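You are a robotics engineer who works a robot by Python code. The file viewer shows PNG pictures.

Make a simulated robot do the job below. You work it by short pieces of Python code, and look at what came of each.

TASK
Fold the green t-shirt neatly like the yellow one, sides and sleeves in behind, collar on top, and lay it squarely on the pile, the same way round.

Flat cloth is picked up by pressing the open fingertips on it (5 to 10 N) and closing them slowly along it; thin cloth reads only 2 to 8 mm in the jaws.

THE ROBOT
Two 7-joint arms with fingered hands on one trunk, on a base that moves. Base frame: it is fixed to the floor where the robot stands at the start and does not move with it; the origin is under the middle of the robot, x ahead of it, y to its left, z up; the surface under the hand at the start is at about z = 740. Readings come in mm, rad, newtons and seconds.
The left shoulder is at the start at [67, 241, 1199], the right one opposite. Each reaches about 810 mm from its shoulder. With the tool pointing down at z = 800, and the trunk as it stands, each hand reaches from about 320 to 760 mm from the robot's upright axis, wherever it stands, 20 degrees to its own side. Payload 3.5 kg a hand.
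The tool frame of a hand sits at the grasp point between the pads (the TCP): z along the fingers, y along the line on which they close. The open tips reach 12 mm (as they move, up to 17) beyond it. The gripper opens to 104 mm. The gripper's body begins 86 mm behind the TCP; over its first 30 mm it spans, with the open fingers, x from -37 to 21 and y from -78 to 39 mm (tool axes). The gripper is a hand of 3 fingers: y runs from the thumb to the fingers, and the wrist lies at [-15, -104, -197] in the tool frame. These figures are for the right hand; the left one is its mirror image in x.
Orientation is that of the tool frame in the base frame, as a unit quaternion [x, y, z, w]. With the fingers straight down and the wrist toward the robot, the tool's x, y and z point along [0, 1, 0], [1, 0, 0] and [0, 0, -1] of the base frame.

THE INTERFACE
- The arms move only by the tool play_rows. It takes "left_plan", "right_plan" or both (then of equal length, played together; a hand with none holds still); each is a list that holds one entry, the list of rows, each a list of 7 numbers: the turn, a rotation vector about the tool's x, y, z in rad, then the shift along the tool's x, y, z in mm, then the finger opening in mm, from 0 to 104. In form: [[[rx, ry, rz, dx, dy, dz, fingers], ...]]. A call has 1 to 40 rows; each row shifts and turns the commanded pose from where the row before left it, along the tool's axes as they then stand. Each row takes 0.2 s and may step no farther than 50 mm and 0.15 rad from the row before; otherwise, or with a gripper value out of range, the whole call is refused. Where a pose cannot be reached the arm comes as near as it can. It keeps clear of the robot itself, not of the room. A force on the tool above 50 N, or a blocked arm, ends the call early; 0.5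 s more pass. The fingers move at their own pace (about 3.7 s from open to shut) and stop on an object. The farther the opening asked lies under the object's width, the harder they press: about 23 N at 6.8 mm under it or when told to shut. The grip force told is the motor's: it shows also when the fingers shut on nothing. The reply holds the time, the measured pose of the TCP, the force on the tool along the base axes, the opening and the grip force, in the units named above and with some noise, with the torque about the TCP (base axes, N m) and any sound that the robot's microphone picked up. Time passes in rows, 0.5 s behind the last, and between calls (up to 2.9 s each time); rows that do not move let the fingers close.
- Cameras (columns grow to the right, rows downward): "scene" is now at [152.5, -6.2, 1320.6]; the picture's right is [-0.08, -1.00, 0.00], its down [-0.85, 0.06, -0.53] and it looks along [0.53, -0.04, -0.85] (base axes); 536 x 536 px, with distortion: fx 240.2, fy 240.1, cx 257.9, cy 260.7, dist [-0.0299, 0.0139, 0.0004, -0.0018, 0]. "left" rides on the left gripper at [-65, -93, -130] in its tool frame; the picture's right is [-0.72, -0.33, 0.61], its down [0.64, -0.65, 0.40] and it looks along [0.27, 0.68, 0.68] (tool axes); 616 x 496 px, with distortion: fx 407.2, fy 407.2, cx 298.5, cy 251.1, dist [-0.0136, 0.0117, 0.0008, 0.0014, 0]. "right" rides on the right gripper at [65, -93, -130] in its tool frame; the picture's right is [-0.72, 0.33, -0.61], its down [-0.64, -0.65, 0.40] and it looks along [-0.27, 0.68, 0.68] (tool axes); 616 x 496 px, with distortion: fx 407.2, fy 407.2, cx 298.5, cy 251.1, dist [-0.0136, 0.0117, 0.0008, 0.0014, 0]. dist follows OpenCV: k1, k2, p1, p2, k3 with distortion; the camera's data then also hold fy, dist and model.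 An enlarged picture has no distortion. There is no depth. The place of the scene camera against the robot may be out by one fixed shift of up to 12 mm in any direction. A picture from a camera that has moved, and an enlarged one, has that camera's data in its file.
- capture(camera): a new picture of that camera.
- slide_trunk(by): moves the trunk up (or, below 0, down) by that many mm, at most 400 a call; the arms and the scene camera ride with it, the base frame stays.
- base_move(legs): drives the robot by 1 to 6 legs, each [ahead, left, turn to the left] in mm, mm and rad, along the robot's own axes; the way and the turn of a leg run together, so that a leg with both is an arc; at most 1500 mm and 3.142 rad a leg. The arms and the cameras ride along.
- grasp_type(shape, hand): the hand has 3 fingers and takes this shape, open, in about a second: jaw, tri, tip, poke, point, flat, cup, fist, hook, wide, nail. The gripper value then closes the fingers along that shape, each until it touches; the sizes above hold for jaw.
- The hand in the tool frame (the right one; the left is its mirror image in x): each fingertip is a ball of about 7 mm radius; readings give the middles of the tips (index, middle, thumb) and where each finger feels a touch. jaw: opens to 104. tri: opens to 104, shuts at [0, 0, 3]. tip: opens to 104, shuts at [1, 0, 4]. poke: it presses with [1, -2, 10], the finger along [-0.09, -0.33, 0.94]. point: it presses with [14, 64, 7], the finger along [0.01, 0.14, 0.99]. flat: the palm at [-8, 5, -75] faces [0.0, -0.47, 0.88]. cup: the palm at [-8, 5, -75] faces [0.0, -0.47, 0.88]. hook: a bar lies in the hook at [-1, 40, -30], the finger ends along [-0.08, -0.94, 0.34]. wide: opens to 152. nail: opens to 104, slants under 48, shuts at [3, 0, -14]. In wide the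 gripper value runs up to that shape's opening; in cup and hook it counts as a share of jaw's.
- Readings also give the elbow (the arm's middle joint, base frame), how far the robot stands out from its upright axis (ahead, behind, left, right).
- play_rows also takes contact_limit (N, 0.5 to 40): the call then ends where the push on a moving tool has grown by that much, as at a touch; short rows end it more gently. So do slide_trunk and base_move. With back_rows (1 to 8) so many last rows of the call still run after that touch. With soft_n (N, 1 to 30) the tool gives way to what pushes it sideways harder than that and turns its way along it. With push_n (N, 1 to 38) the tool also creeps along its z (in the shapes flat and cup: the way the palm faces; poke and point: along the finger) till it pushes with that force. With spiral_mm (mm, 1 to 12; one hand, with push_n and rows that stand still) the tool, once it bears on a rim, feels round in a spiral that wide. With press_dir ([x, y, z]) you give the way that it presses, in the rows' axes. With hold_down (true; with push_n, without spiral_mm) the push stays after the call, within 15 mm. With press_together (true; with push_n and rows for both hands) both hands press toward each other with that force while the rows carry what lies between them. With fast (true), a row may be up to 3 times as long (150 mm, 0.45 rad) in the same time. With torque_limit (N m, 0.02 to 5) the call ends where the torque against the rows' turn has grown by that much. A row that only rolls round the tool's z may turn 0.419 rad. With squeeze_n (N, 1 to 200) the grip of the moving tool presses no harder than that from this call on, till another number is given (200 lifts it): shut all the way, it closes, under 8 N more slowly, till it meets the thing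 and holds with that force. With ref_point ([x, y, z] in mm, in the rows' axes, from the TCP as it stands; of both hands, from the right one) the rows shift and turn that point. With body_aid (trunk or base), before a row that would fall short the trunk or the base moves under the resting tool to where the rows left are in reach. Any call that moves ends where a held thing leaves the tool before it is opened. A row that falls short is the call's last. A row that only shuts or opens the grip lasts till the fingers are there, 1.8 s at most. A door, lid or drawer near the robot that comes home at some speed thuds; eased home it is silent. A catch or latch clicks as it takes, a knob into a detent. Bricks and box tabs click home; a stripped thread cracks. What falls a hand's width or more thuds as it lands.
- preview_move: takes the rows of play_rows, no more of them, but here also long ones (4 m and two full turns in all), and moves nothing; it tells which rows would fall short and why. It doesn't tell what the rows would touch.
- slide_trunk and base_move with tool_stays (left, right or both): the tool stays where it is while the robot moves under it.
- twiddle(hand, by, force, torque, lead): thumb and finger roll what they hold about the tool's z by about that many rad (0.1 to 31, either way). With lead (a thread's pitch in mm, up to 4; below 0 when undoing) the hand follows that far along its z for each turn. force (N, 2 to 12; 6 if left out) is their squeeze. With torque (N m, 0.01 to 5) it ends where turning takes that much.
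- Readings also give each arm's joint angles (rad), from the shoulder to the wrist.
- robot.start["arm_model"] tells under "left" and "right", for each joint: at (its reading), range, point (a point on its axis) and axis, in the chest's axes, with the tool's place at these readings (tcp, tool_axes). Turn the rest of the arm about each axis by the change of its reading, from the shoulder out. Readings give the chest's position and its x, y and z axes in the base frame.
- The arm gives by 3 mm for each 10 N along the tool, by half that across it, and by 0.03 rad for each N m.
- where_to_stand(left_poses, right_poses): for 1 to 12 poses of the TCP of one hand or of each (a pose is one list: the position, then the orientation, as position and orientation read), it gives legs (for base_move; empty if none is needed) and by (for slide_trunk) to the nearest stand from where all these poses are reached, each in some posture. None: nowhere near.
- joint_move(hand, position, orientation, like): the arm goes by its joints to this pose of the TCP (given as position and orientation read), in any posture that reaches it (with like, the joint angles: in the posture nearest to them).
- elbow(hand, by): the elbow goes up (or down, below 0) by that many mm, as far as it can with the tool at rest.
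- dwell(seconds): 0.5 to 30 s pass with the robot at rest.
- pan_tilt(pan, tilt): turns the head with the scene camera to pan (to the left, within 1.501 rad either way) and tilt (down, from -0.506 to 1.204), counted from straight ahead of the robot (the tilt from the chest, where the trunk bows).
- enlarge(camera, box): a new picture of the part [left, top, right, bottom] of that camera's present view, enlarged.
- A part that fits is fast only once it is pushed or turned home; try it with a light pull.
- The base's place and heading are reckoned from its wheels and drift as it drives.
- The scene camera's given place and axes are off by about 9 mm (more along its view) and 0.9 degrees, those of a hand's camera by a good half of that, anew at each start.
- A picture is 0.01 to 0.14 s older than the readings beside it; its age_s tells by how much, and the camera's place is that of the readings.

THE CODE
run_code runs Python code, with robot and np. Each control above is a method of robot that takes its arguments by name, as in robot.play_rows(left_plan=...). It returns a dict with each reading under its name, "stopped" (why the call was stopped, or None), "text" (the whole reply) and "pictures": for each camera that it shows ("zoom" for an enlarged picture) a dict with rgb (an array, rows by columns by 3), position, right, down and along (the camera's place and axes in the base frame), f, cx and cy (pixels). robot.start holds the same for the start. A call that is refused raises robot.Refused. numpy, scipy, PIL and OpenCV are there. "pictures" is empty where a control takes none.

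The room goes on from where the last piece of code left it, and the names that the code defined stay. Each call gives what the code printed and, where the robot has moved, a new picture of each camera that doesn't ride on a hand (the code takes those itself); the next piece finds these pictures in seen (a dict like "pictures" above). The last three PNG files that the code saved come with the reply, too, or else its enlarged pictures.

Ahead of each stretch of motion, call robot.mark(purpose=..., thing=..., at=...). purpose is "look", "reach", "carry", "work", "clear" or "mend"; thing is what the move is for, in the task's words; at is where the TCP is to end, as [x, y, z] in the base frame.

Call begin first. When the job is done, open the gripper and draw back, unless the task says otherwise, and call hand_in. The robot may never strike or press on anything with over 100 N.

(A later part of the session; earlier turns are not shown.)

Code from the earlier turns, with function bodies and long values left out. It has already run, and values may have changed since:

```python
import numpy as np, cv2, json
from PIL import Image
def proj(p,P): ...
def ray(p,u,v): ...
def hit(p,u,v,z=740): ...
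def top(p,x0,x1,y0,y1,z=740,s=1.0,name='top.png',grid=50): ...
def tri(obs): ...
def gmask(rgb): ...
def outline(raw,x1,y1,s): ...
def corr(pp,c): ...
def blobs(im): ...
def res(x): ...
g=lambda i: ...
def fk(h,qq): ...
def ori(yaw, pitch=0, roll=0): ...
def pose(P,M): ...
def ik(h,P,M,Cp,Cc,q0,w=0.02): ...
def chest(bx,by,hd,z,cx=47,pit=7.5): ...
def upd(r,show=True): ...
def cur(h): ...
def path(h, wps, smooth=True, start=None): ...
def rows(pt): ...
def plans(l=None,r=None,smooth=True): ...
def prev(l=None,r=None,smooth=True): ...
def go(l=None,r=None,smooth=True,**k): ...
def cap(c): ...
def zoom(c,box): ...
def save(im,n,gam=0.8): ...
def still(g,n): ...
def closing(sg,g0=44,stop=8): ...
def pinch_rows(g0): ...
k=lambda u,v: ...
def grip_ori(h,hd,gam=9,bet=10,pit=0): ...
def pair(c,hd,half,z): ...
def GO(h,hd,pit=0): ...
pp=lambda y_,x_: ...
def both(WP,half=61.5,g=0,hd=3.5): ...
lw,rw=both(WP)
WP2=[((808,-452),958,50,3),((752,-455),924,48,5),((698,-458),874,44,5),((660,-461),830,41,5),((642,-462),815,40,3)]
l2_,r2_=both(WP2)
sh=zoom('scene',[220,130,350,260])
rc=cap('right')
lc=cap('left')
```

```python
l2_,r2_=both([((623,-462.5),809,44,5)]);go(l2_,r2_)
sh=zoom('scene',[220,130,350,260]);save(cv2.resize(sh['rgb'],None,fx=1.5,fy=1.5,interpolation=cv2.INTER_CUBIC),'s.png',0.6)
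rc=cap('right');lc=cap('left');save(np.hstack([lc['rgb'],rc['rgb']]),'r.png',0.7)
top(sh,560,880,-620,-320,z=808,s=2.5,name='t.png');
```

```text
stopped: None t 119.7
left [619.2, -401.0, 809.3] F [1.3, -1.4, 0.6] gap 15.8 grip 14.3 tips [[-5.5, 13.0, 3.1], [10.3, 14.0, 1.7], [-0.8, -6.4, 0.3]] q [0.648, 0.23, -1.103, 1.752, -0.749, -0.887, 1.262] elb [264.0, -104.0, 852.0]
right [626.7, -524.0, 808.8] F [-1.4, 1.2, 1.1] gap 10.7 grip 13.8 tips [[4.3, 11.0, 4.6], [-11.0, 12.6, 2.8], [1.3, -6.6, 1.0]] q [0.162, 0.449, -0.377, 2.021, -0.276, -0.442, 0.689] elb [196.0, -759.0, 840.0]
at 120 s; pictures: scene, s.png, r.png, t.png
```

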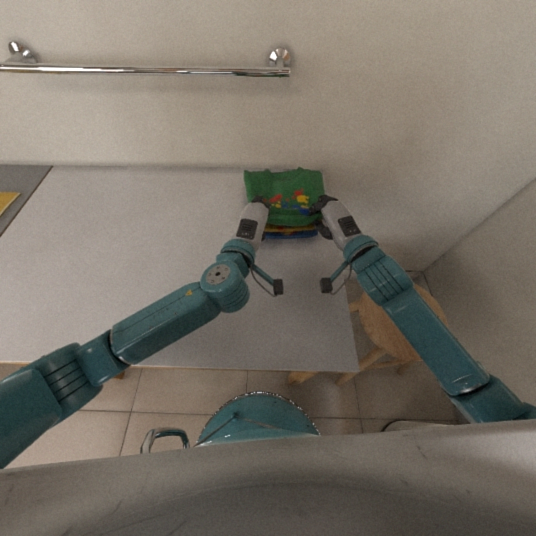

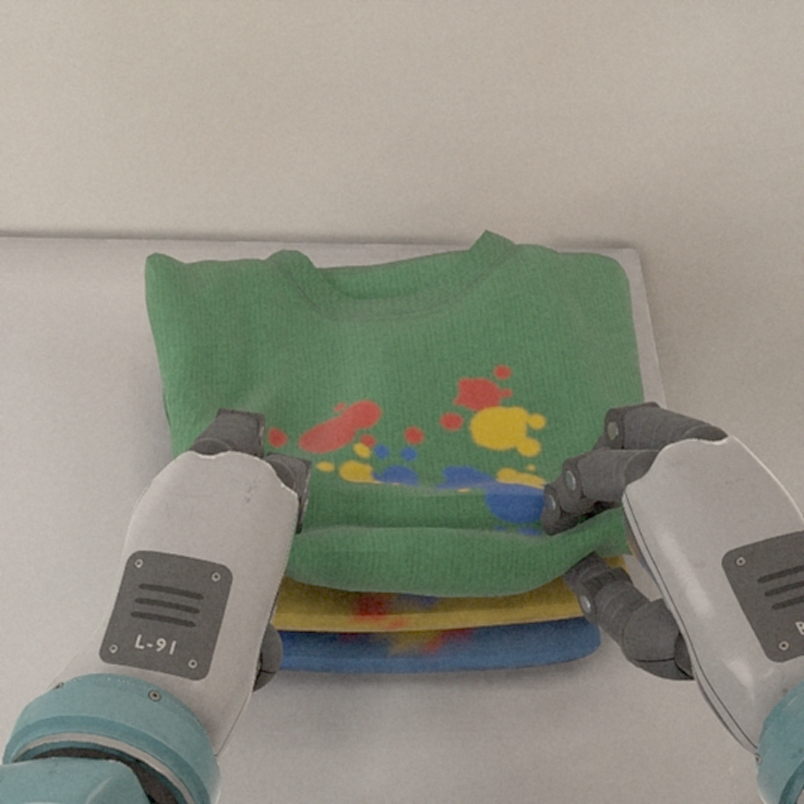

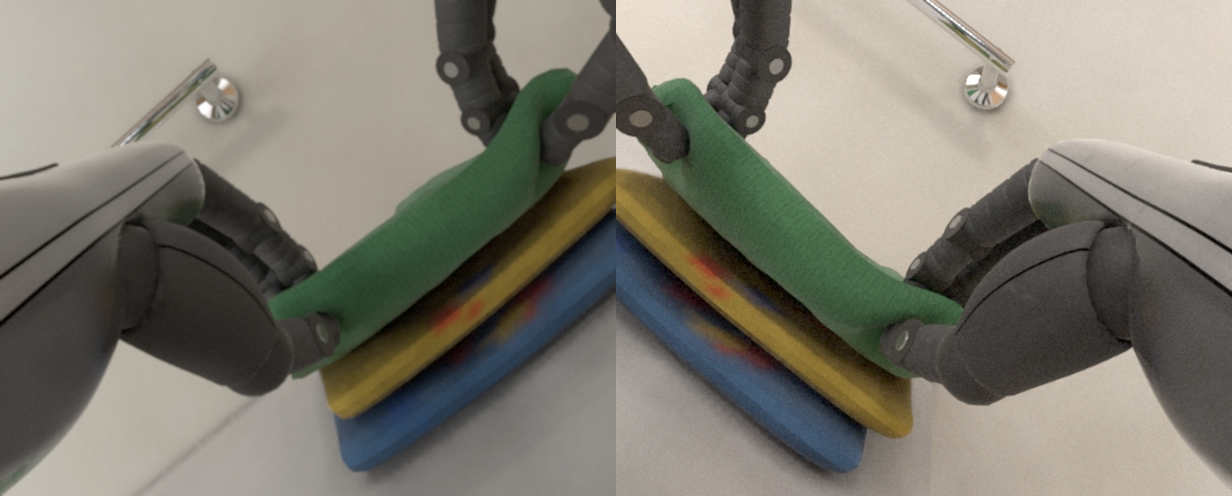

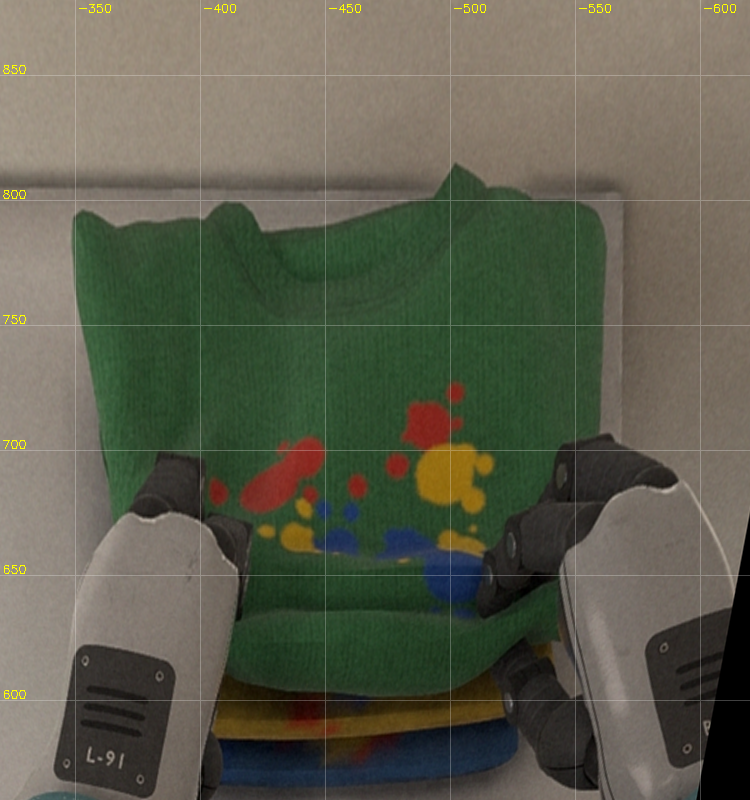

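```python
robot.mark(purpose='clear',thing='green t-shirt on the pile',at=[580,-560,900])
a_=pair((619,-463),3.5,61.5,815);b_=pair((585,-465),3.5,64,850);c_=pair((575,-466),3.5,135,905)
lw=[(a_[0],GO('left',3.5,44),36,7),(b_[0],GO('left',3.5,40),48,5),(c_[0],GO('left',3.5,22),70,6)]
rw=[(a_[1],GO('right',3.5,44),36,7),(b_[1],GO('right',3.5,40),48,5),(c_[1],GO('right',3.5,22),70,6)]
prev(lw,rw)
```

```text
left_plan 18 max step 20.3 0.052
right_plan 18 max step 20.3 0.052
every row is in reach
left fingertips at the last pose, as now bent (base frame): [[579.0, -340.0, 908.0], [583.0, -324.0, 908.0], [562.0, -332.0, 903.0]]
right fingertips at the last pose, as now bent (base frame): [[593.0, -593.0, 906.0], [599.0, -608.0, 905.0], [577.0, -601.0, 901.0]]
at 120 s; pictures: scene
```

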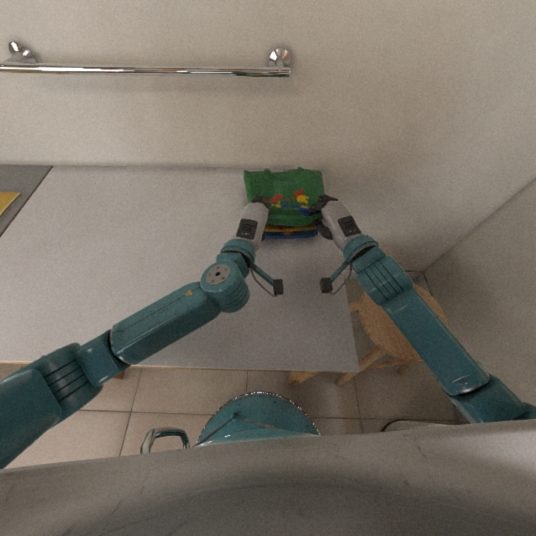

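```python
go(lw,rw)
sh=zoom('scene',[230,145,340,255]);save(cv2.resize(sh['rgb'],None,fx=1.5,fy=1.5,interpolation=cv2.INTER_CUBIC),'s.png',0.6)
rc=cap('right');lc=cap('left');save(np.hstack([lc['rgb'],rc['rgb']]),'r.png',0.7)
raw=top(sh,560,880,-620,-320,z=808,s=2.5,name='t.png');print(outline(raw,880,-320,2.5).round().tolist())
```

```text
stopped: None t 124.5
left [568.2, -331.9, 904.5] F [0.5, -0.6, 0.4] gap 69.8 grip 0.0 tips [[-6.0, 42.3, 4.7], [11.8, 42.4, 4.5], [0.5, -43.0, 2.3]] q [0.801, 0.365, -0.85, 2.244, 0.075, -1.457, 0.859] elb [298.0, -58.0, 888.0]
right [583.5, -601.2, 904.4] F [-0.4, 1.0, 0.8] gap 69.5 grip 0.0 tips [[6.1, 41.6, 3.0], [-11.0, 41.6, 3.8], [0.1, -43.3, 2.5]] q [0.344, 0.96, -0.216, 2.374, 0.555, -1.025, 0.723] elb [244.0, -877.1, 945.0]
[[796.0, -557.0], [803.0, -514.0], [814.0, -502.0], [800.0, -493.0], [787.0, -444.0], [786.0, -426.0], [798.0, -416.0], [791.0, -402.0], [789.0, -384.0], [793.0, -350.0], [757.0, -351.0], [591.0, -377.0], [586.0, -484.0], [589.0, -512.0], [604.0, -547.0], [703.0, -559.0], [782.0, -562.0]]
at 125 s; pictures: scene, s.png, r.png, t.png
```

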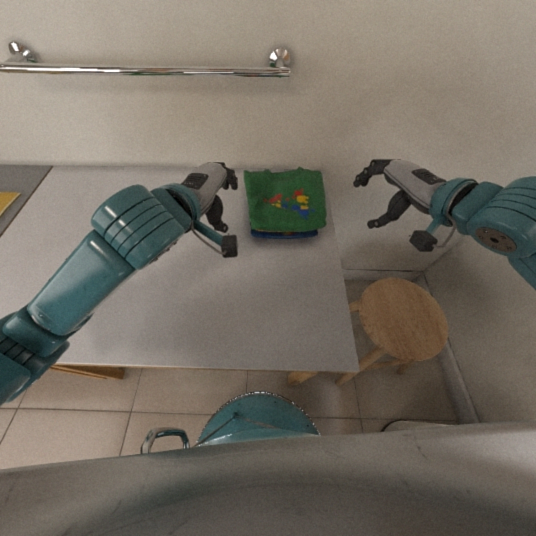

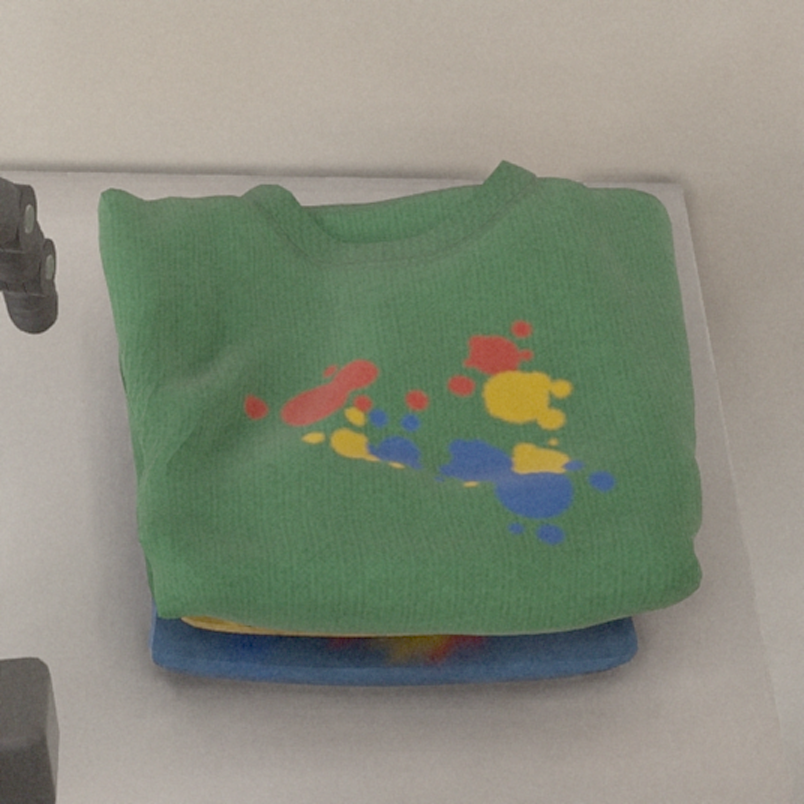

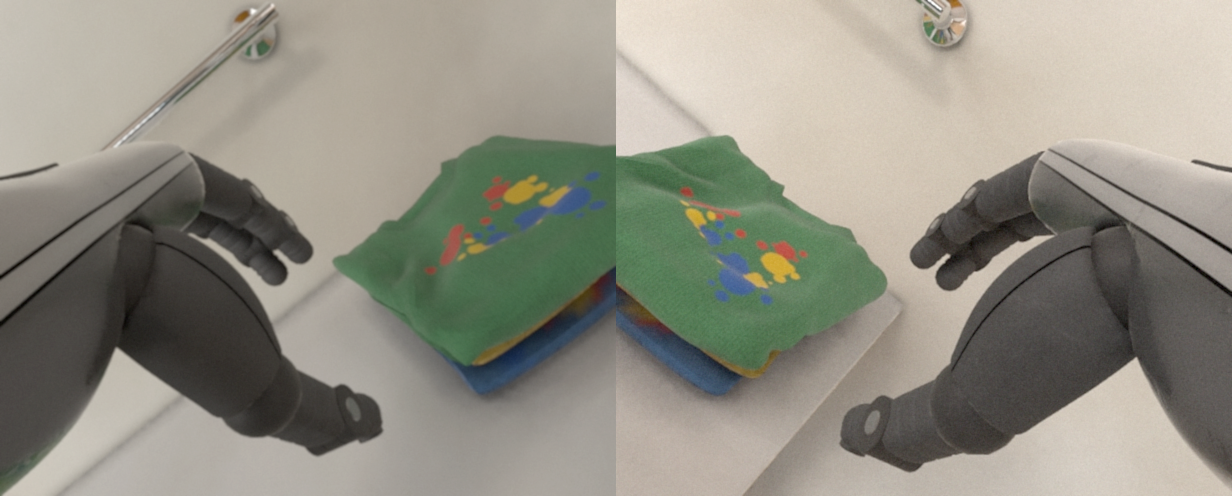

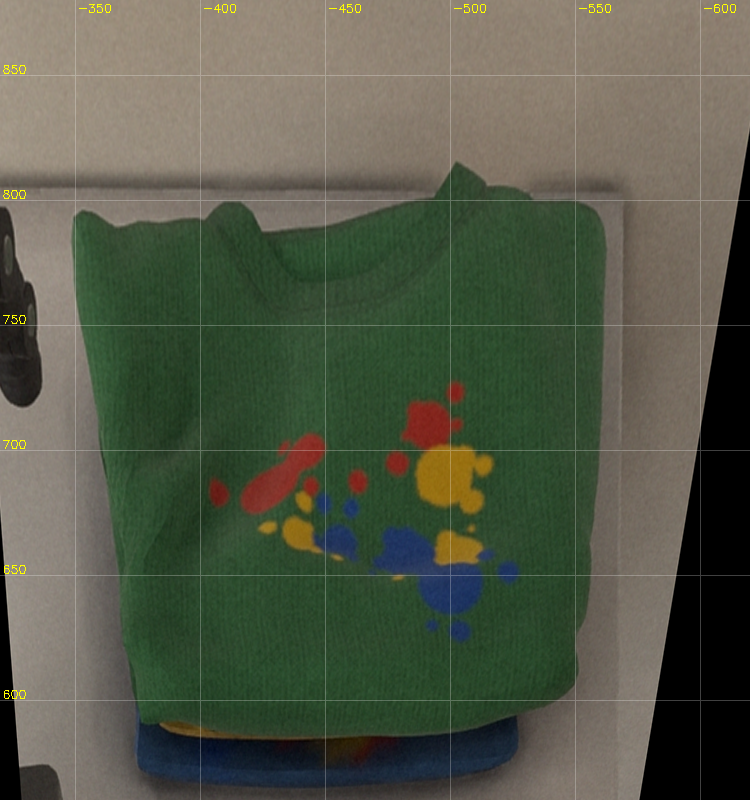

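```python
lz=zoom('left',[320,120,616,410]);rz2=zoom('right',[0,120,300,410])
save(cv2.resize(lz['rgb'],None,fx=1.5,fy=1.5,interpolation=cv2.INTER_CUBIC),'l.png',0.6);save(cv2.resize(rz2['rgb'],None,fx=1.5,fy=1.5,interpolation=cv2.INTER_CUBIC),'r.png',0.6)
S_=lambda u,v:(sh,u/1.5,v/1.5)
for nm,ob in dict(reddotL=[S_(256,407),(lc,431,270),(rc,70,191)],reddotM=[S_(416,400),(lc,486,222),(rc,124,234)],reddotTop=[S_(521,328),(lc,503,179),(rc,188,256)],blueR=[S_(602,481),(lc,594,177),(rc,152,299)],blueN=[S_(551,534),(lc,598,205),(rc,106,297)],
  shL=[S_(105,191),(lc,334,262),(rc,115,136)],tipR=[S_(503,161),(lc,443,163),(rc,235,230)],nearL=[S_(162,615),(lc,468,364)],nearR=[S_(697,588),(rc,146,366)],shR=[S_(662,205),(lc,493,137),(rc,270,284)],tipL=[S_(268,185),(lc,386,221),(rc,167,184)]).items(): print(nm,tri(ob))
```

```text
reddotL (array([ 691.2, -407.5,  799. ]), [array([-0.8,  1. ]), array([-0.4, -0.9]), array([-0. ,  0.4])])
reddotM (array([ 692.1, -463.5,  802.1]), [array([-0.6,  1.6]), array([-0.9, -0.9]), array([0.1, 0.4])])
reddotTop (array([ 725.5, -504.8,  803.7]), [array([3.5, 3.6]), array([-3.9, -0.5]), array([-0.7,  0.3])])
blueR (array([ 651. , -523.6,  807.1]), [array([0.2, 1.4]), array([-2.6, -1.6]), array([-1.2,  1.4])])
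blueN (array([ 630.6, -505. ,  803.1]), [array([-0.6,  1.9]), array([-1. , -0.8]), array([0.4, 0. ])])
shL (array([ 793.9, -350.8,  807.7]), [array([-0.2,  0.6]), array([-1.2, -1.4]), array([-1. ,  1.3])])
tipR (array([ 815.4, -503.7,  806.8]), [array([1.6, 0.8]), array([-1.6, -0.6]), array([-0.9,  0.7])])
nearL (array([ 607.5, -377.1,  787.5]), [array([0.4, 0.7]), array([-0.7, -0.2])])
nearR (array([ 617.6, -553.9,  795.2]), [array([ 0.3, -2. ]), array([-1.4,  1.2])])
shR (array([ 819.5, -567.9,  786.8]), [array([-1.8, -2.8]), array([3. , 1.1]), array([ 0.8, -1.1])])
tipL (array([ 809.3, -416.8,  798.7]), [array([6.8, 1.6]), array([-3.5,  1.1]), array([-0.9,  0.1])])
at 125 s; pictures: l.png, r.png
```

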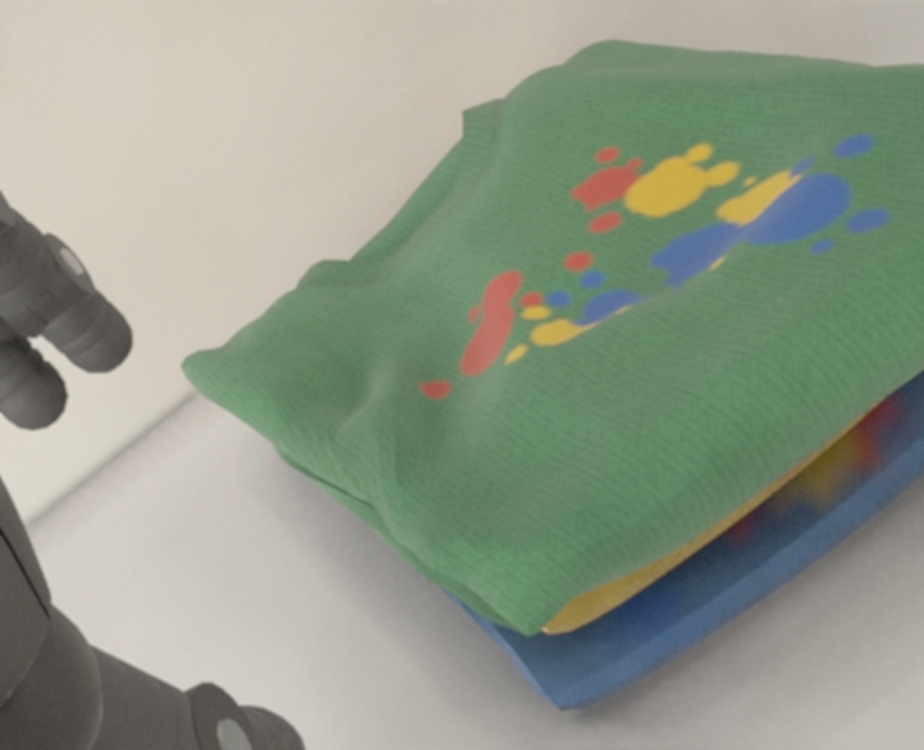

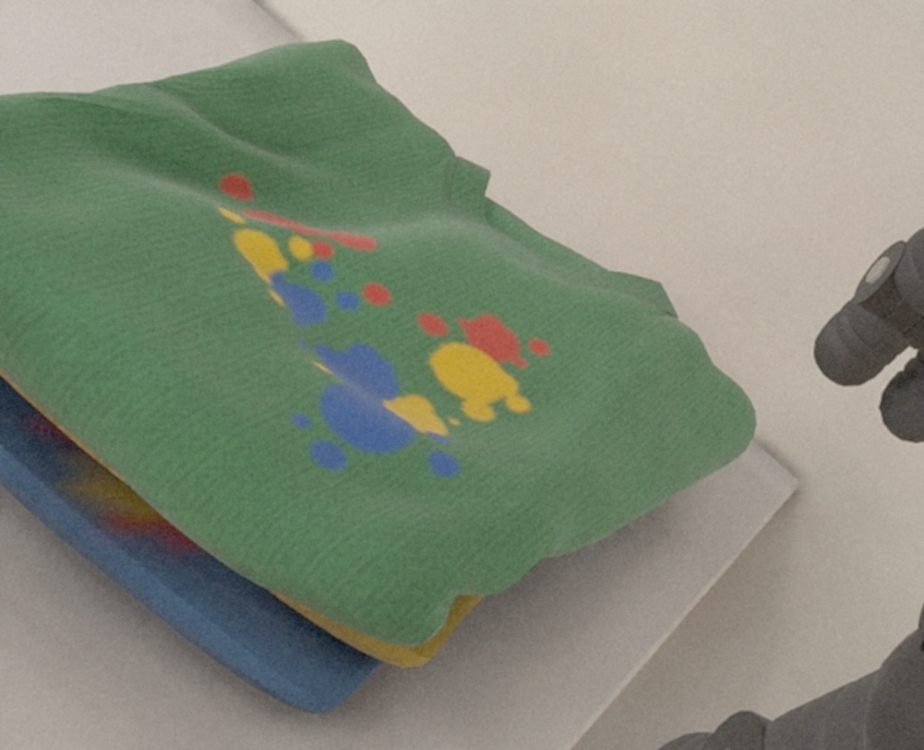

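```python
print(lc['position'],rc['position'],sh['position'])
Y=np.array([(612,-376),(795,-362),(814,-394),(804,-445),(821,-490),(807,-536),(625,-549),(605,-470),(612,-376)],float)
ims=[]
for c in (lz,sh,rz2):
    raw=top(c,560,880,-620,-320,z=797,s=2,name='t.png');im=np.array(Image.open('t.png'))
    cv2.polylines(im,[np.stack([(-320-Y[:,1])*2,(880-Y[:,0])*2],1).astype(np.int32)],False,(255,255,0),1);ims.append(im)
    print(outline(raw,880,-320,2).round().tolist())
Image.fromarray(np.hstack(ims)).save('t.png')
```

```text
[ 419.74037917 -356.31312365  993.57085121] [ 435.83007293 -591.84092699  991.99056842] [ 245.74985596 -393.00969449 1241.19168254]
[[808.0, -557.0], [810.0, -545.0], [822.0, -536.0], [820.0, -520.0], [834.0, -512.0], [816.0, -496.0], [794.0, -429.0], [810.0, -418.0], [804.0, -406.0], [804.0, -370.0], [815.0, -359.0], [816.0, -350.0], [788.0, -350.0], [640.0, -366.0], [598.0, -376.0], [591.0, -476.0], [669.0, -564.0], [799.0, -561.0]]
[[810.0, -560.0], [812.0, -538.0], [818.0, -526.0], [817.0, -516.0], [828.0, -505.0], [814.0, -494.0], [802.0, -449.0], [800.0, -427.0], [812.0, -416.0], [805.0, -404.0], [802.0, -367.0], [808.0, -354.0], [806.0, -349.0], [632.0, -368.0], [600.0, -377.0], [595.0, -496.0], [602.0, -528.0], [614.0, -552.0], [658.0, -560.0], [798.0, -566.0]]
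[[836.0, -497.0], [814.0, -481.0], [798.0, -453.0], [793.0, -431.0], [810.0, -418.0], [802.0, -408.0], [806.0, -398.0], [803.0, -364.0], [814.0, -344.0], [813.0, -334.0], [778.0, -338.0], [682.0, -361.0], [654.0, -360.0], [594.0, -445.0], [595.0, -516.0], [608.0, -548.0], [614.0, -554.0], [633.0, -550.0], [643.0, -556.0], [662.0, -556.0], [686.0, -563.0], [789.0, -572.0], [810.0, -560.0], [812.0, -539.0], [824.0, -525.0], [820.0, -516.0]]
at 125 s; pictures: t.png
```

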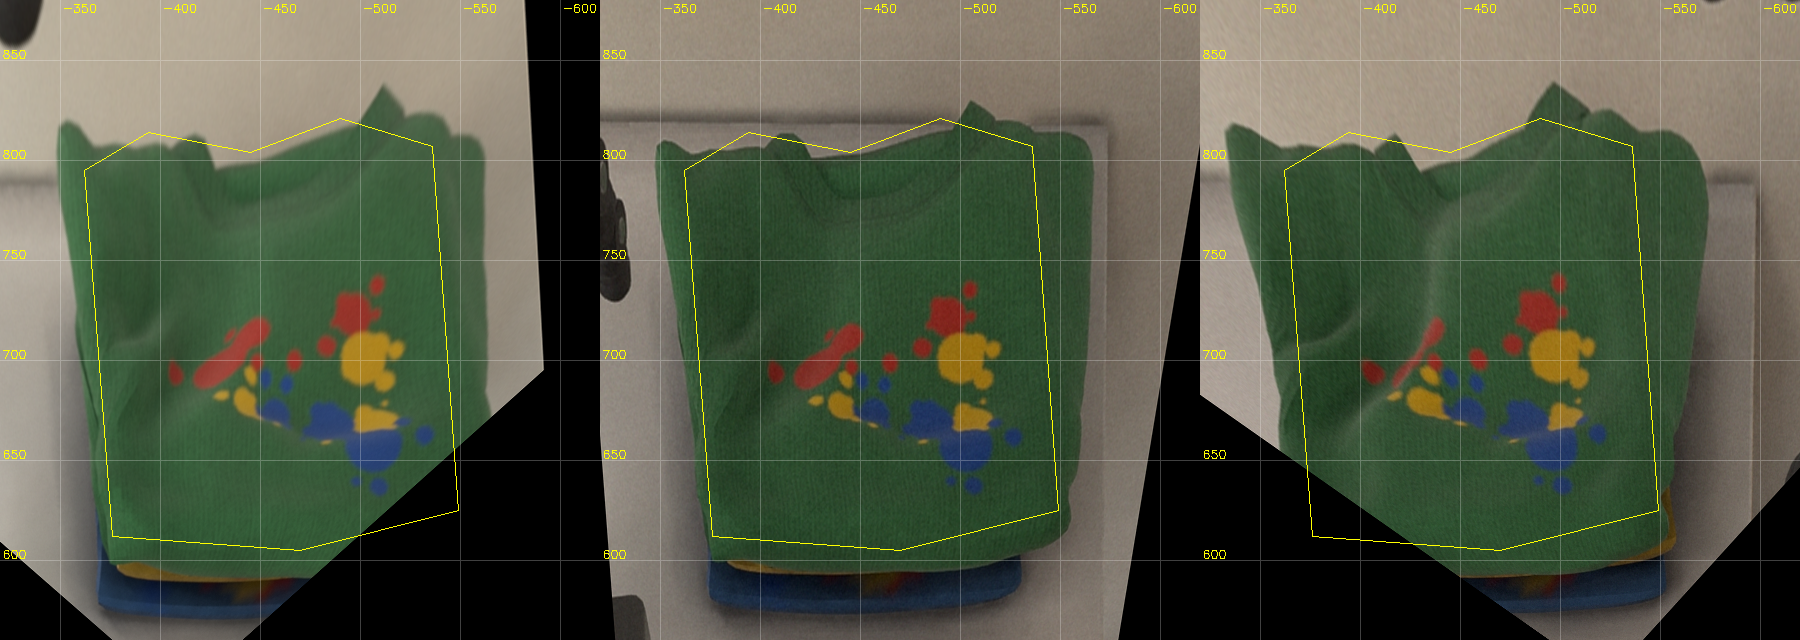

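```python
import time
a=zoom('right',[120,200,300,400]);b=zoom('left',[320,200,500,400])
save(np.hstack([b['rgb'],a['rgb']]),'a.png',0.55)
```

```text
at 125 s; pictures: a.png
```

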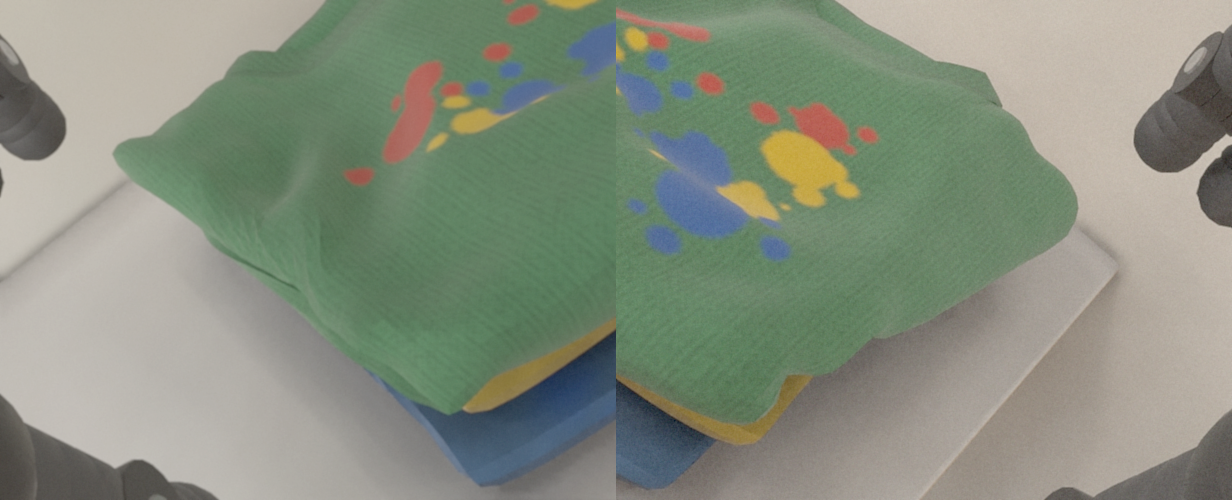

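```python
import os;print('elapsed min',(time.time()-os.path.getmtime('z1.png'))/60)
robot.mark(purpose='work',thing='green t-shirt, square its shoulders on the pile',at=[742,-544,808])
ML=grip_ori('left',3.5,gam=0,bet=15);MR=grip_ori('right',3.5,gam=0,bet=15)
lw=[([715,-316,850],ML,70,7),([738,-324,800],ML,70,4),([739,-334,800],ML,70,5),([740,-345,802],ML,70,5),([741,-357,804],ML,70,6)]
rw=[([722,-612,845],MR,70,7),([745,-602,781],MR,70,4),([744,-580,787],MR,70,5),([743,-562,799],MR,70,5),([742,-544,807],MR,70,6)]
prev(lw,rw)
```

```text
elapsed min 52.30131862163544
left_plan 27 max step 30.4 0.066
right_plan 27 max step 28.3 0.066
every row is in reach
left fingertips at the last pose, as now bent (base frame): [[783.0, -360.0, 802.0], [781.0, -344.0, 798.0], [697.0, -360.0, 802.0]]
right fingertips at the last pose, as now bent (base frame): [[783.0, -535.0, 805.0], [784.0, -552.0, 800.0], [699.0, -546.0, 804.0]]
at 125 s; pictures: scene
```

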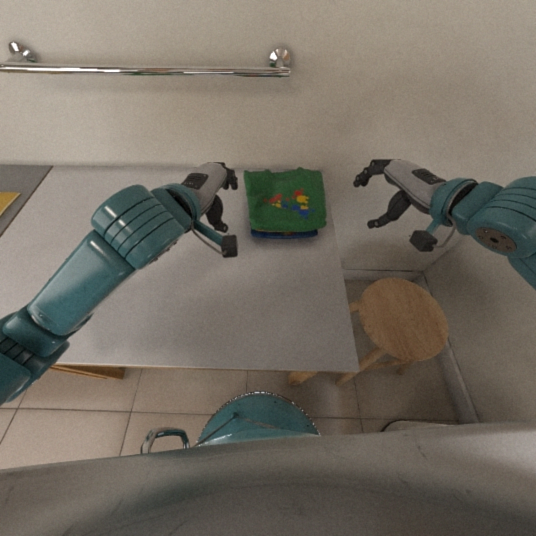

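```python
go(lw,rw)
def look():
    global sh,rc,lc
    sh=zoom('scene',[230,145,340,255]);save(cv2.resize(sh['rgb'],None,fx=1.5,fy=1.5,interpolation=cv2.INTER_CUBIC),'s.png',0.6)
    rc=cap('right');lc=cap('left');save(np.hstack([lc['rgb'],rc['rgb']]),'r.png',0.65)
    raw=top(sh,560,880,-620,-320,z=797,s=2,name='t.png');im=np.array(Image.open('t.png'))
    cv2.polylines(im,[np.stack([(-320-Y[:,1])*2,(880-Y[:,0])*2],1).astype(np.int32)],False,(255,255,0),1);Image.fromarray(im).save('t.png')
    print(outline(raw,880,-320,2).round().tolist())
look()
```

```text
stopped: None t 130.3
left [740.5, -355.9, 803.7] F [0.3, -0.1, 0.0] gap 69.9 grip 0.0 tips [[-6.0, 42.3, 4.7], [11.8, 42.4, 4.5], [0.5, -43.0, 2.3]] q [1.15, -0.037, -0.728, 0.993, 0.368, -1.108, 0.719] elb [386.0, -168.0, 959.0]
right [742.1, -545.6, 806.9] F [0.5, 0.9, -0.4] gap 69.6 grip 0.1 tips [[6.1, 41.6, 3.0], [-11.0, 41.6, 3.8], [0.1, -43.3, 2.5]] q [0.986, 0.438, -0.579, 1.361, 0.635, -1.171, 0.548] elb [394.0, -734.0, 936.0]
[[830.0, -543.0], [816.0, -529.0], [824.0, -518.0], [820.0, -507.0], [826.0, -492.0], [803.0, -469.0], [799.0, -458.0], [800.0, -428.0], [810.0, -412.0], [810.0, -391.0], [828.0, -370.0], [789.0, -360.0], [734.0, -358.0], [708.0, -366.0], [632.0, -368.0], [597.0, -377.0], [599.0, -392.0], [592.0, -426.0], [594.0, -498.0], [602.0, -529.0], [616.0, -552.0], [664.0, -556.0], [720.0, -549.0], [758.0, -552.0], [812.0, -538.0]]
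at 130 s; pictures: scene, s.png, r.png, t.png
```

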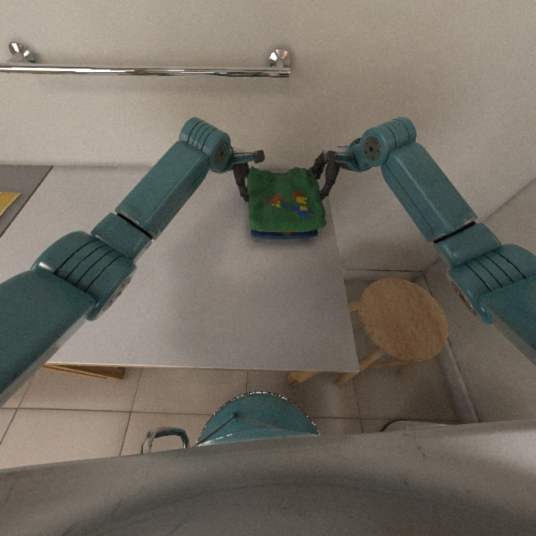

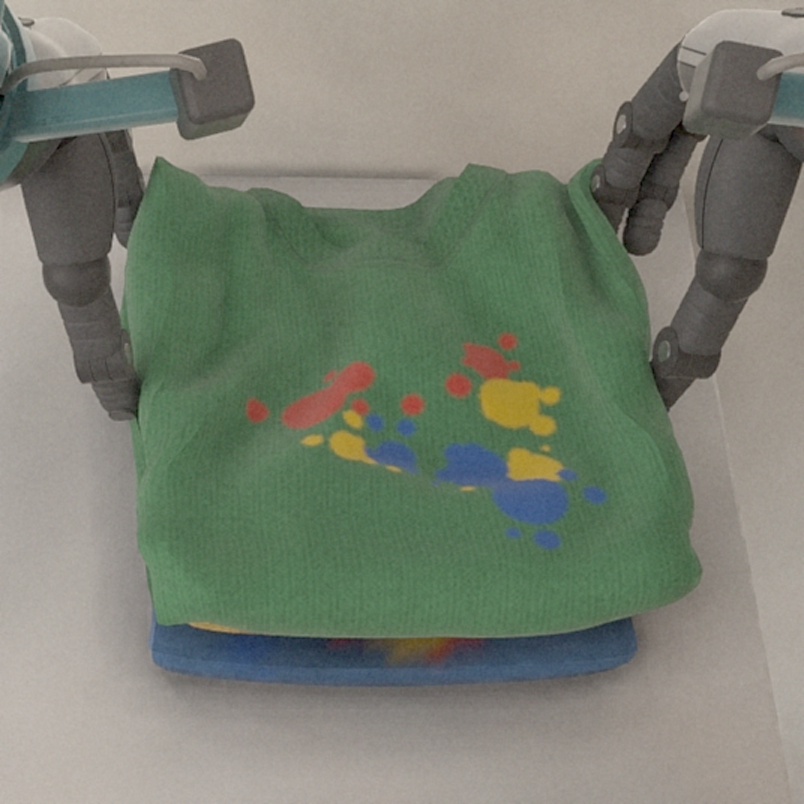

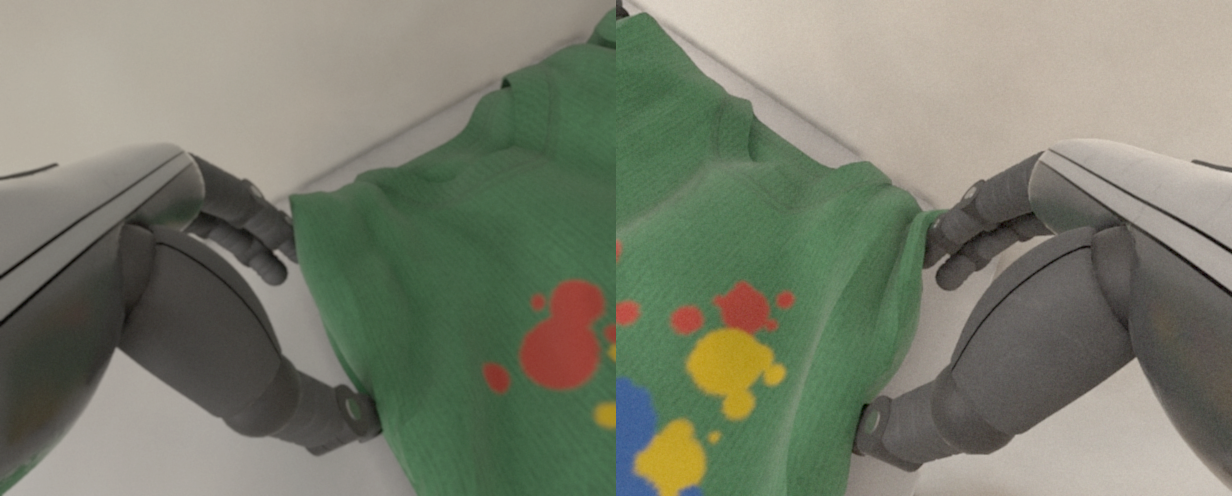

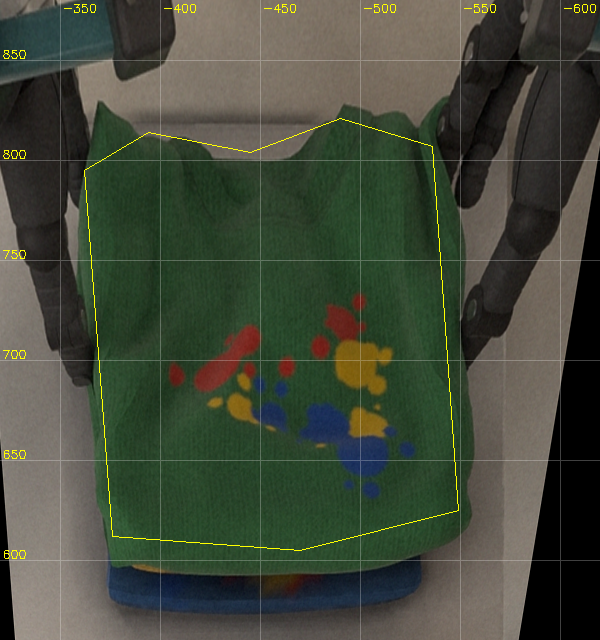

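```python
lw=[([741,-366,800],ML,70,5)]
rw=[([742,-533,802],MR,70,5)]
go(lw,rw);look()
```

```text
stopped: None t 131.9
left [741.5, -366.4, 801.1] F [0.5, 0.5, 0.2] gap 69.9 grip 0.1 tips [[-6.0, 42.3, 4.7], [11.8, 42.4, 4.5], [0.5, -43.0, 2.3]] q [1.201, -0.023, -0.852, 0.958, 0.438, -1.068, 0.798] elb [393.0, -166.0, 969.0]
right [741.5, -532.3, 802.3] F [0.7, 0.3, 0.4] gap 69.6 grip 0.2 tips [[6.1, 41.6, 3.0], [-11.0, 41.6, 3.8], [0.1, -43.3, 2.5]] q [0.986, 0.414, -0.588, 1.351, 0.623, -1.161, 0.557] elb [395.0, -727.0, 933.0]
[[823.0, -527.0], [810.0, -514.0], [825.0, -506.0], [837.0, -482.0], [830.0, -479.0], [834.0, -474.0], [810.0, -468.0], [800.0, -461.0], [799.0, -429.0], [812.0, -414.0], [817.0, -398.0], [832.0, -391.0], [828.0, -378.0], [771.0, -366.0], [708.0, -376.0], [689.0, -372.0], [688.0, -366.0], [632.0, -368.0], [596.0, -376.0], [598.0, -394.0], [592.0, -420.0], [596.0, -502.0], [603.0, -528.0], [620.0, -554.0], [663.0, -554.0], [703.0, -536.0], [744.0, -540.0], [780.0, -535.0], [803.0, -524.0]]
at 132 s; pictures: scene, s.png, r.png, t.png
```

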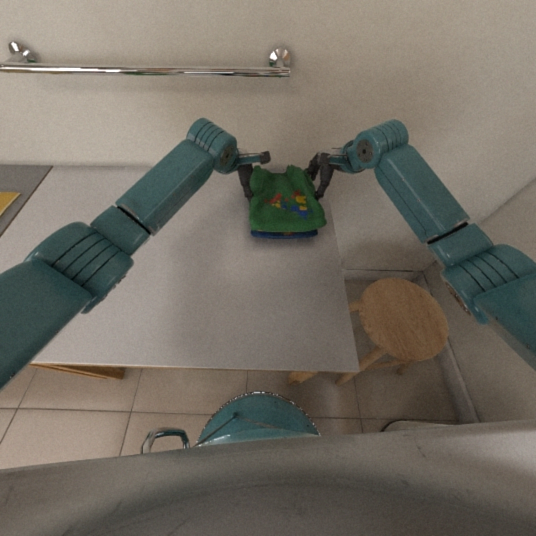

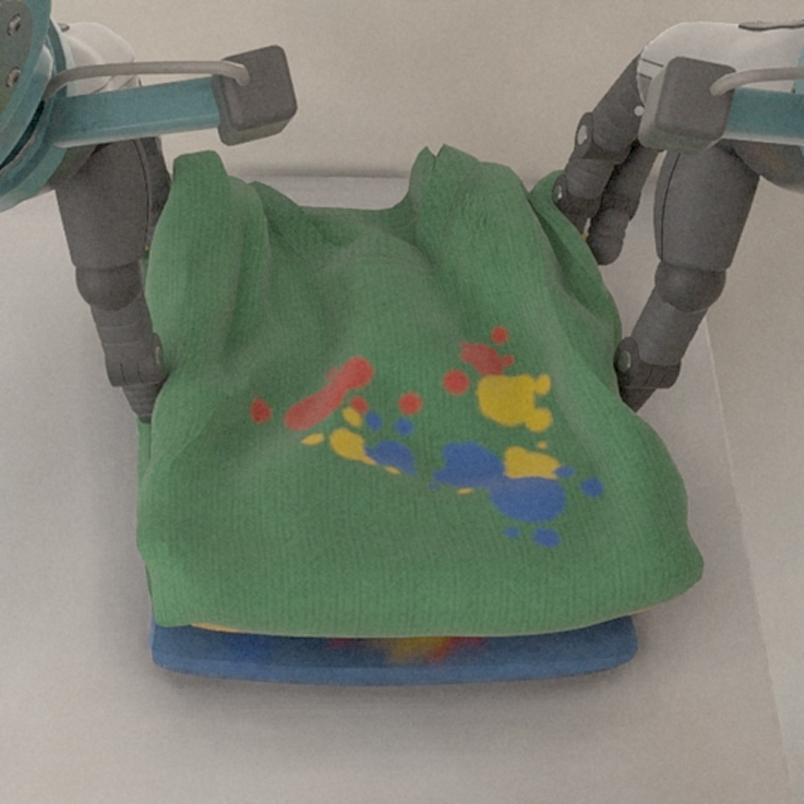

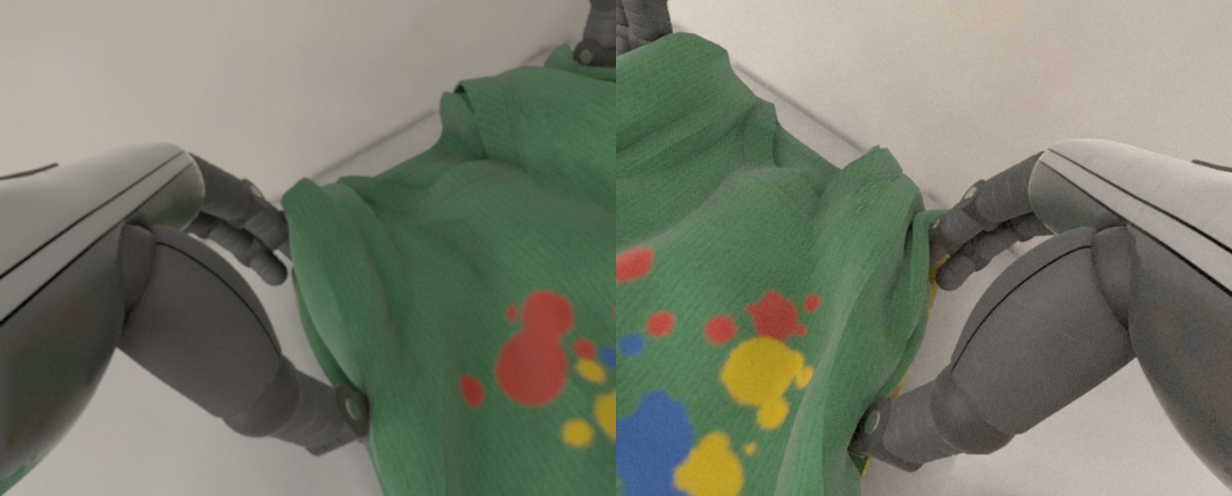

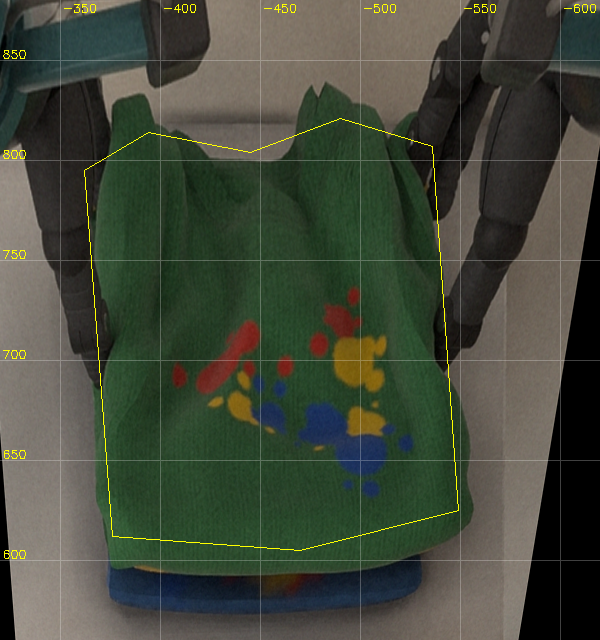

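```python
robot.mark(purpose='clear',thing='green t-shirt on the pile',at=[660,-610,890])
lw=[([741,-345,795],ML,70,5),([738,-316,797],ML,70,4),([660,-305,890],GO('left',3.5,10),80,7)]
rw=[([743,-558,794],MR,70,5),([742,-600,792],MR,70,4),([665,-610,890],GO('right',3.5,10),80,7)]
go(lw,rw);look()
```

```text
stopped: None t 136.2
left [659.6, -304.7, 889.7] F [0.4, -0.6, -0.1] gap 81.1 grip 0.1 tips [[-6.6, 46.7, 3.2], [10.9, 46.9, 3.6], [0.0, -48.4, 2.9]] q [1.056, 0.363, -0.82, 1.785, 0.461, -1.314, 0.778] elb [350.0, -53.0, 942.0]
right [664.2, -609.8, 890.3] F [0.1, 0.8, 0.0] gap 80.5 grip 0.0 tips [[5.6, 46.3, 3.9], [-11.0, 47.9, 4.3], [-0.2, -47.7, 2.2]] q [0.77, 0.819, -0.422, 1.941, 0.803, -1.178, 0.511] elb [326.0, -839.0, 951.0]
[[819.0, -548.0], [810.0, -526.0], [818.0, -516.0], [818.0, -504.0], [826.0, -490.0], [801.0, -468.0], [798.0, -458.0], [800.0, -426.0], [808.0, -408.0], [801.0, -401.0], [802.0, -387.0], [810.0, -377.0], [808.0, -357.0], [724.0, -357.0], [660.0, -368.0], [630.0, -368.0], [596.0, -377.0], [598.0, -393.0], [592.0, -424.0], [594.0, -498.0], [602.0, -526.0], [616.0, -554.0], [742.0, -557.0]]
at 136 s; pictures: scene, s.png, r.png, t.png
```

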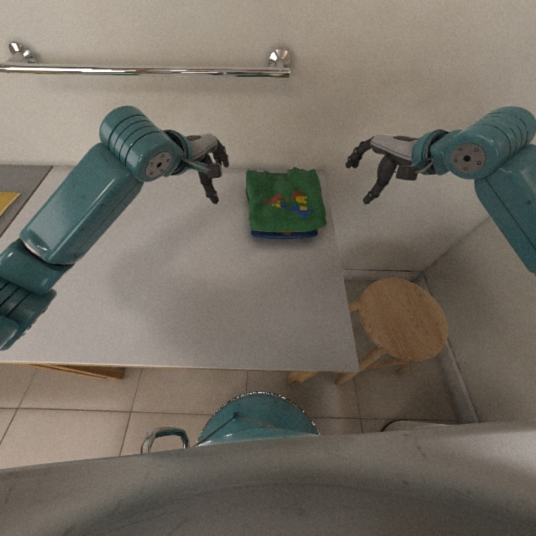

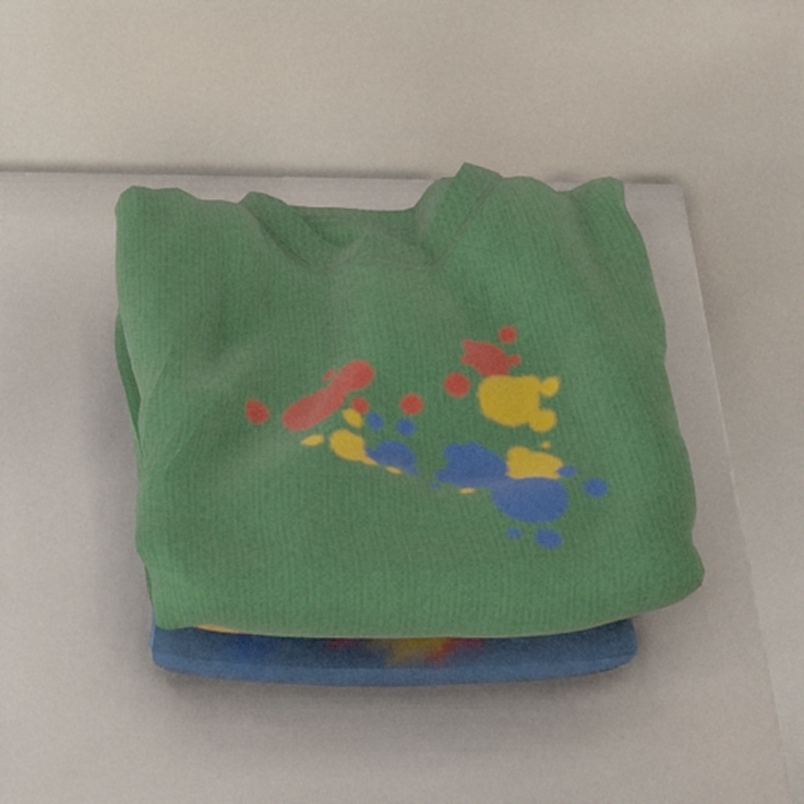

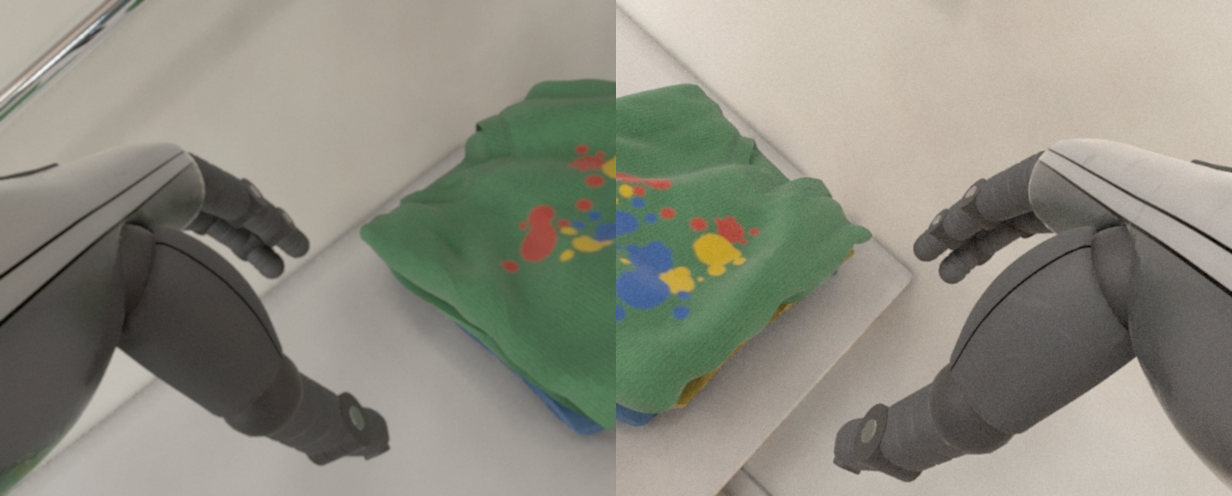

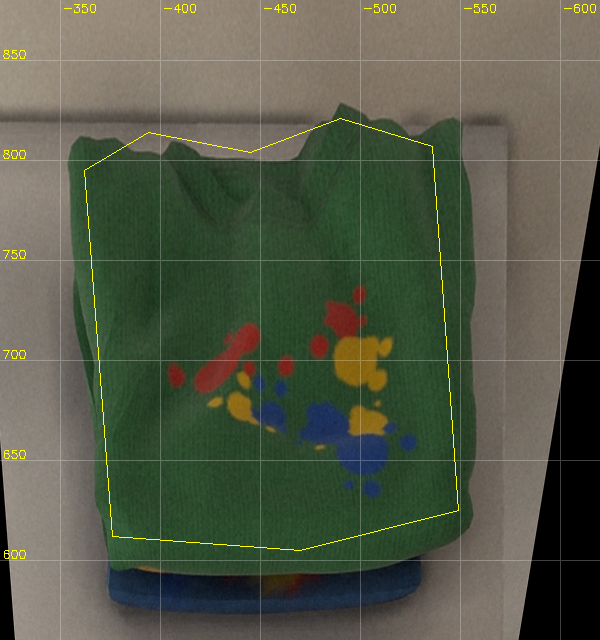

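```python
S_=lambda u,v:(sh,u/1.5,v/1.5)
for nm,ob in dict(tipR=[S_(467,163),(lc,477,124),(rc,197,180)],shL=[S_(122,190),(lc,361,230),(rc,82,85)],shR=[S_(622,180),(rc,254,236)],dotTop=[S_(508,334),(lc,582,149),(rc,139,232)],dotM=[S_(412,404),(lc,584,205),(rc,52,214)]).items(): print(nm,tri(ob))
robot.mark(purpose='clear',thing='green t-shirt on the pile',at=[605,-625,950])
lw=[([590,-280,950],GO('left',3.5,10),104,7)];rw=[([605,-625,950],GO('right',3.5,10),104,7)]
go(lw,rw);look()
```

```text
tipR (array([ 805. , -485.1,  812.4]), [array([-4.3,  3. ]), array([ 1.9, -0.9]), array([ 2.7, -1. ])])
shL (array([ 799.4, -357.9,  805.8]), [array([ 1.7, -1.6]), array([-1.5, -0.3]), array([-1.7,  1.3])])
shR (array([ 810.2, -548.6,  803. ]), [array([-0.2,  1.2]), array([ 0.6, -0.6])])
dotTop (array([ 726.1, -498.3,  802.7]), [array([-0.3,  0.4]), array([-0.7, -0.9]), array([-0.4,  0.5])])
dotM (array([ 690.3, -461.8,  802.6]), [array([-0.9,  1.1]), array([-0.2, -1.2]), array([0.1, 0.1])])
stopped: None t 138.1
left [589.7, -279.7, 949.7] F [0.8, -0.6, 0.1] gap 101.5 grip 0.0 tips [[-5.9, 57.5, 3.4], [12.1, 60.0, 4.3], [-0.1, -59.1, 1.9]] q [1.058, 0.478, -0.724, 2.135, 0.565, -1.578, 0.862] elb [339.0, -19.0, 952.0]
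right [605.8, -624.5, 949.4] F [-0.7, 1.0, 0.6] gap 101.5 grip 0.1 tips [[6.7, 59.8, 3.3], [-10.1, 59.2, 4.7], [0.4, -59.9, 1.7]] q [0.724, 0.983, -0.279, 2.196, 0.949, -1.304, 0.627] elb [302.0, -875.0, 981.0]
[[818.0, -549.0], [819.0, -542.0], [810.0, -527.0], [818.0, -516.0], [818.0, -504.0], [826.0, -490.0], [799.0, -464.0], [800.0, -426.0], [808.0, -410.0], [802.0, -402.0], [803.0, -386.0], [810.0, -378.0], [810.0, -360.0], [806.0, -356.0], [723.0, -357.0], [659.0, -368.0], [630.0, -368.0], [596.0, -376.0], [598.0, -393.0], [592.0, -423.0], [596.0, -506.0], [609.0, -544.0], [617.0, -554.0], [739.0, -557.0]]
at 138 s; pictures: scene, s.png, r.png, t.png
```

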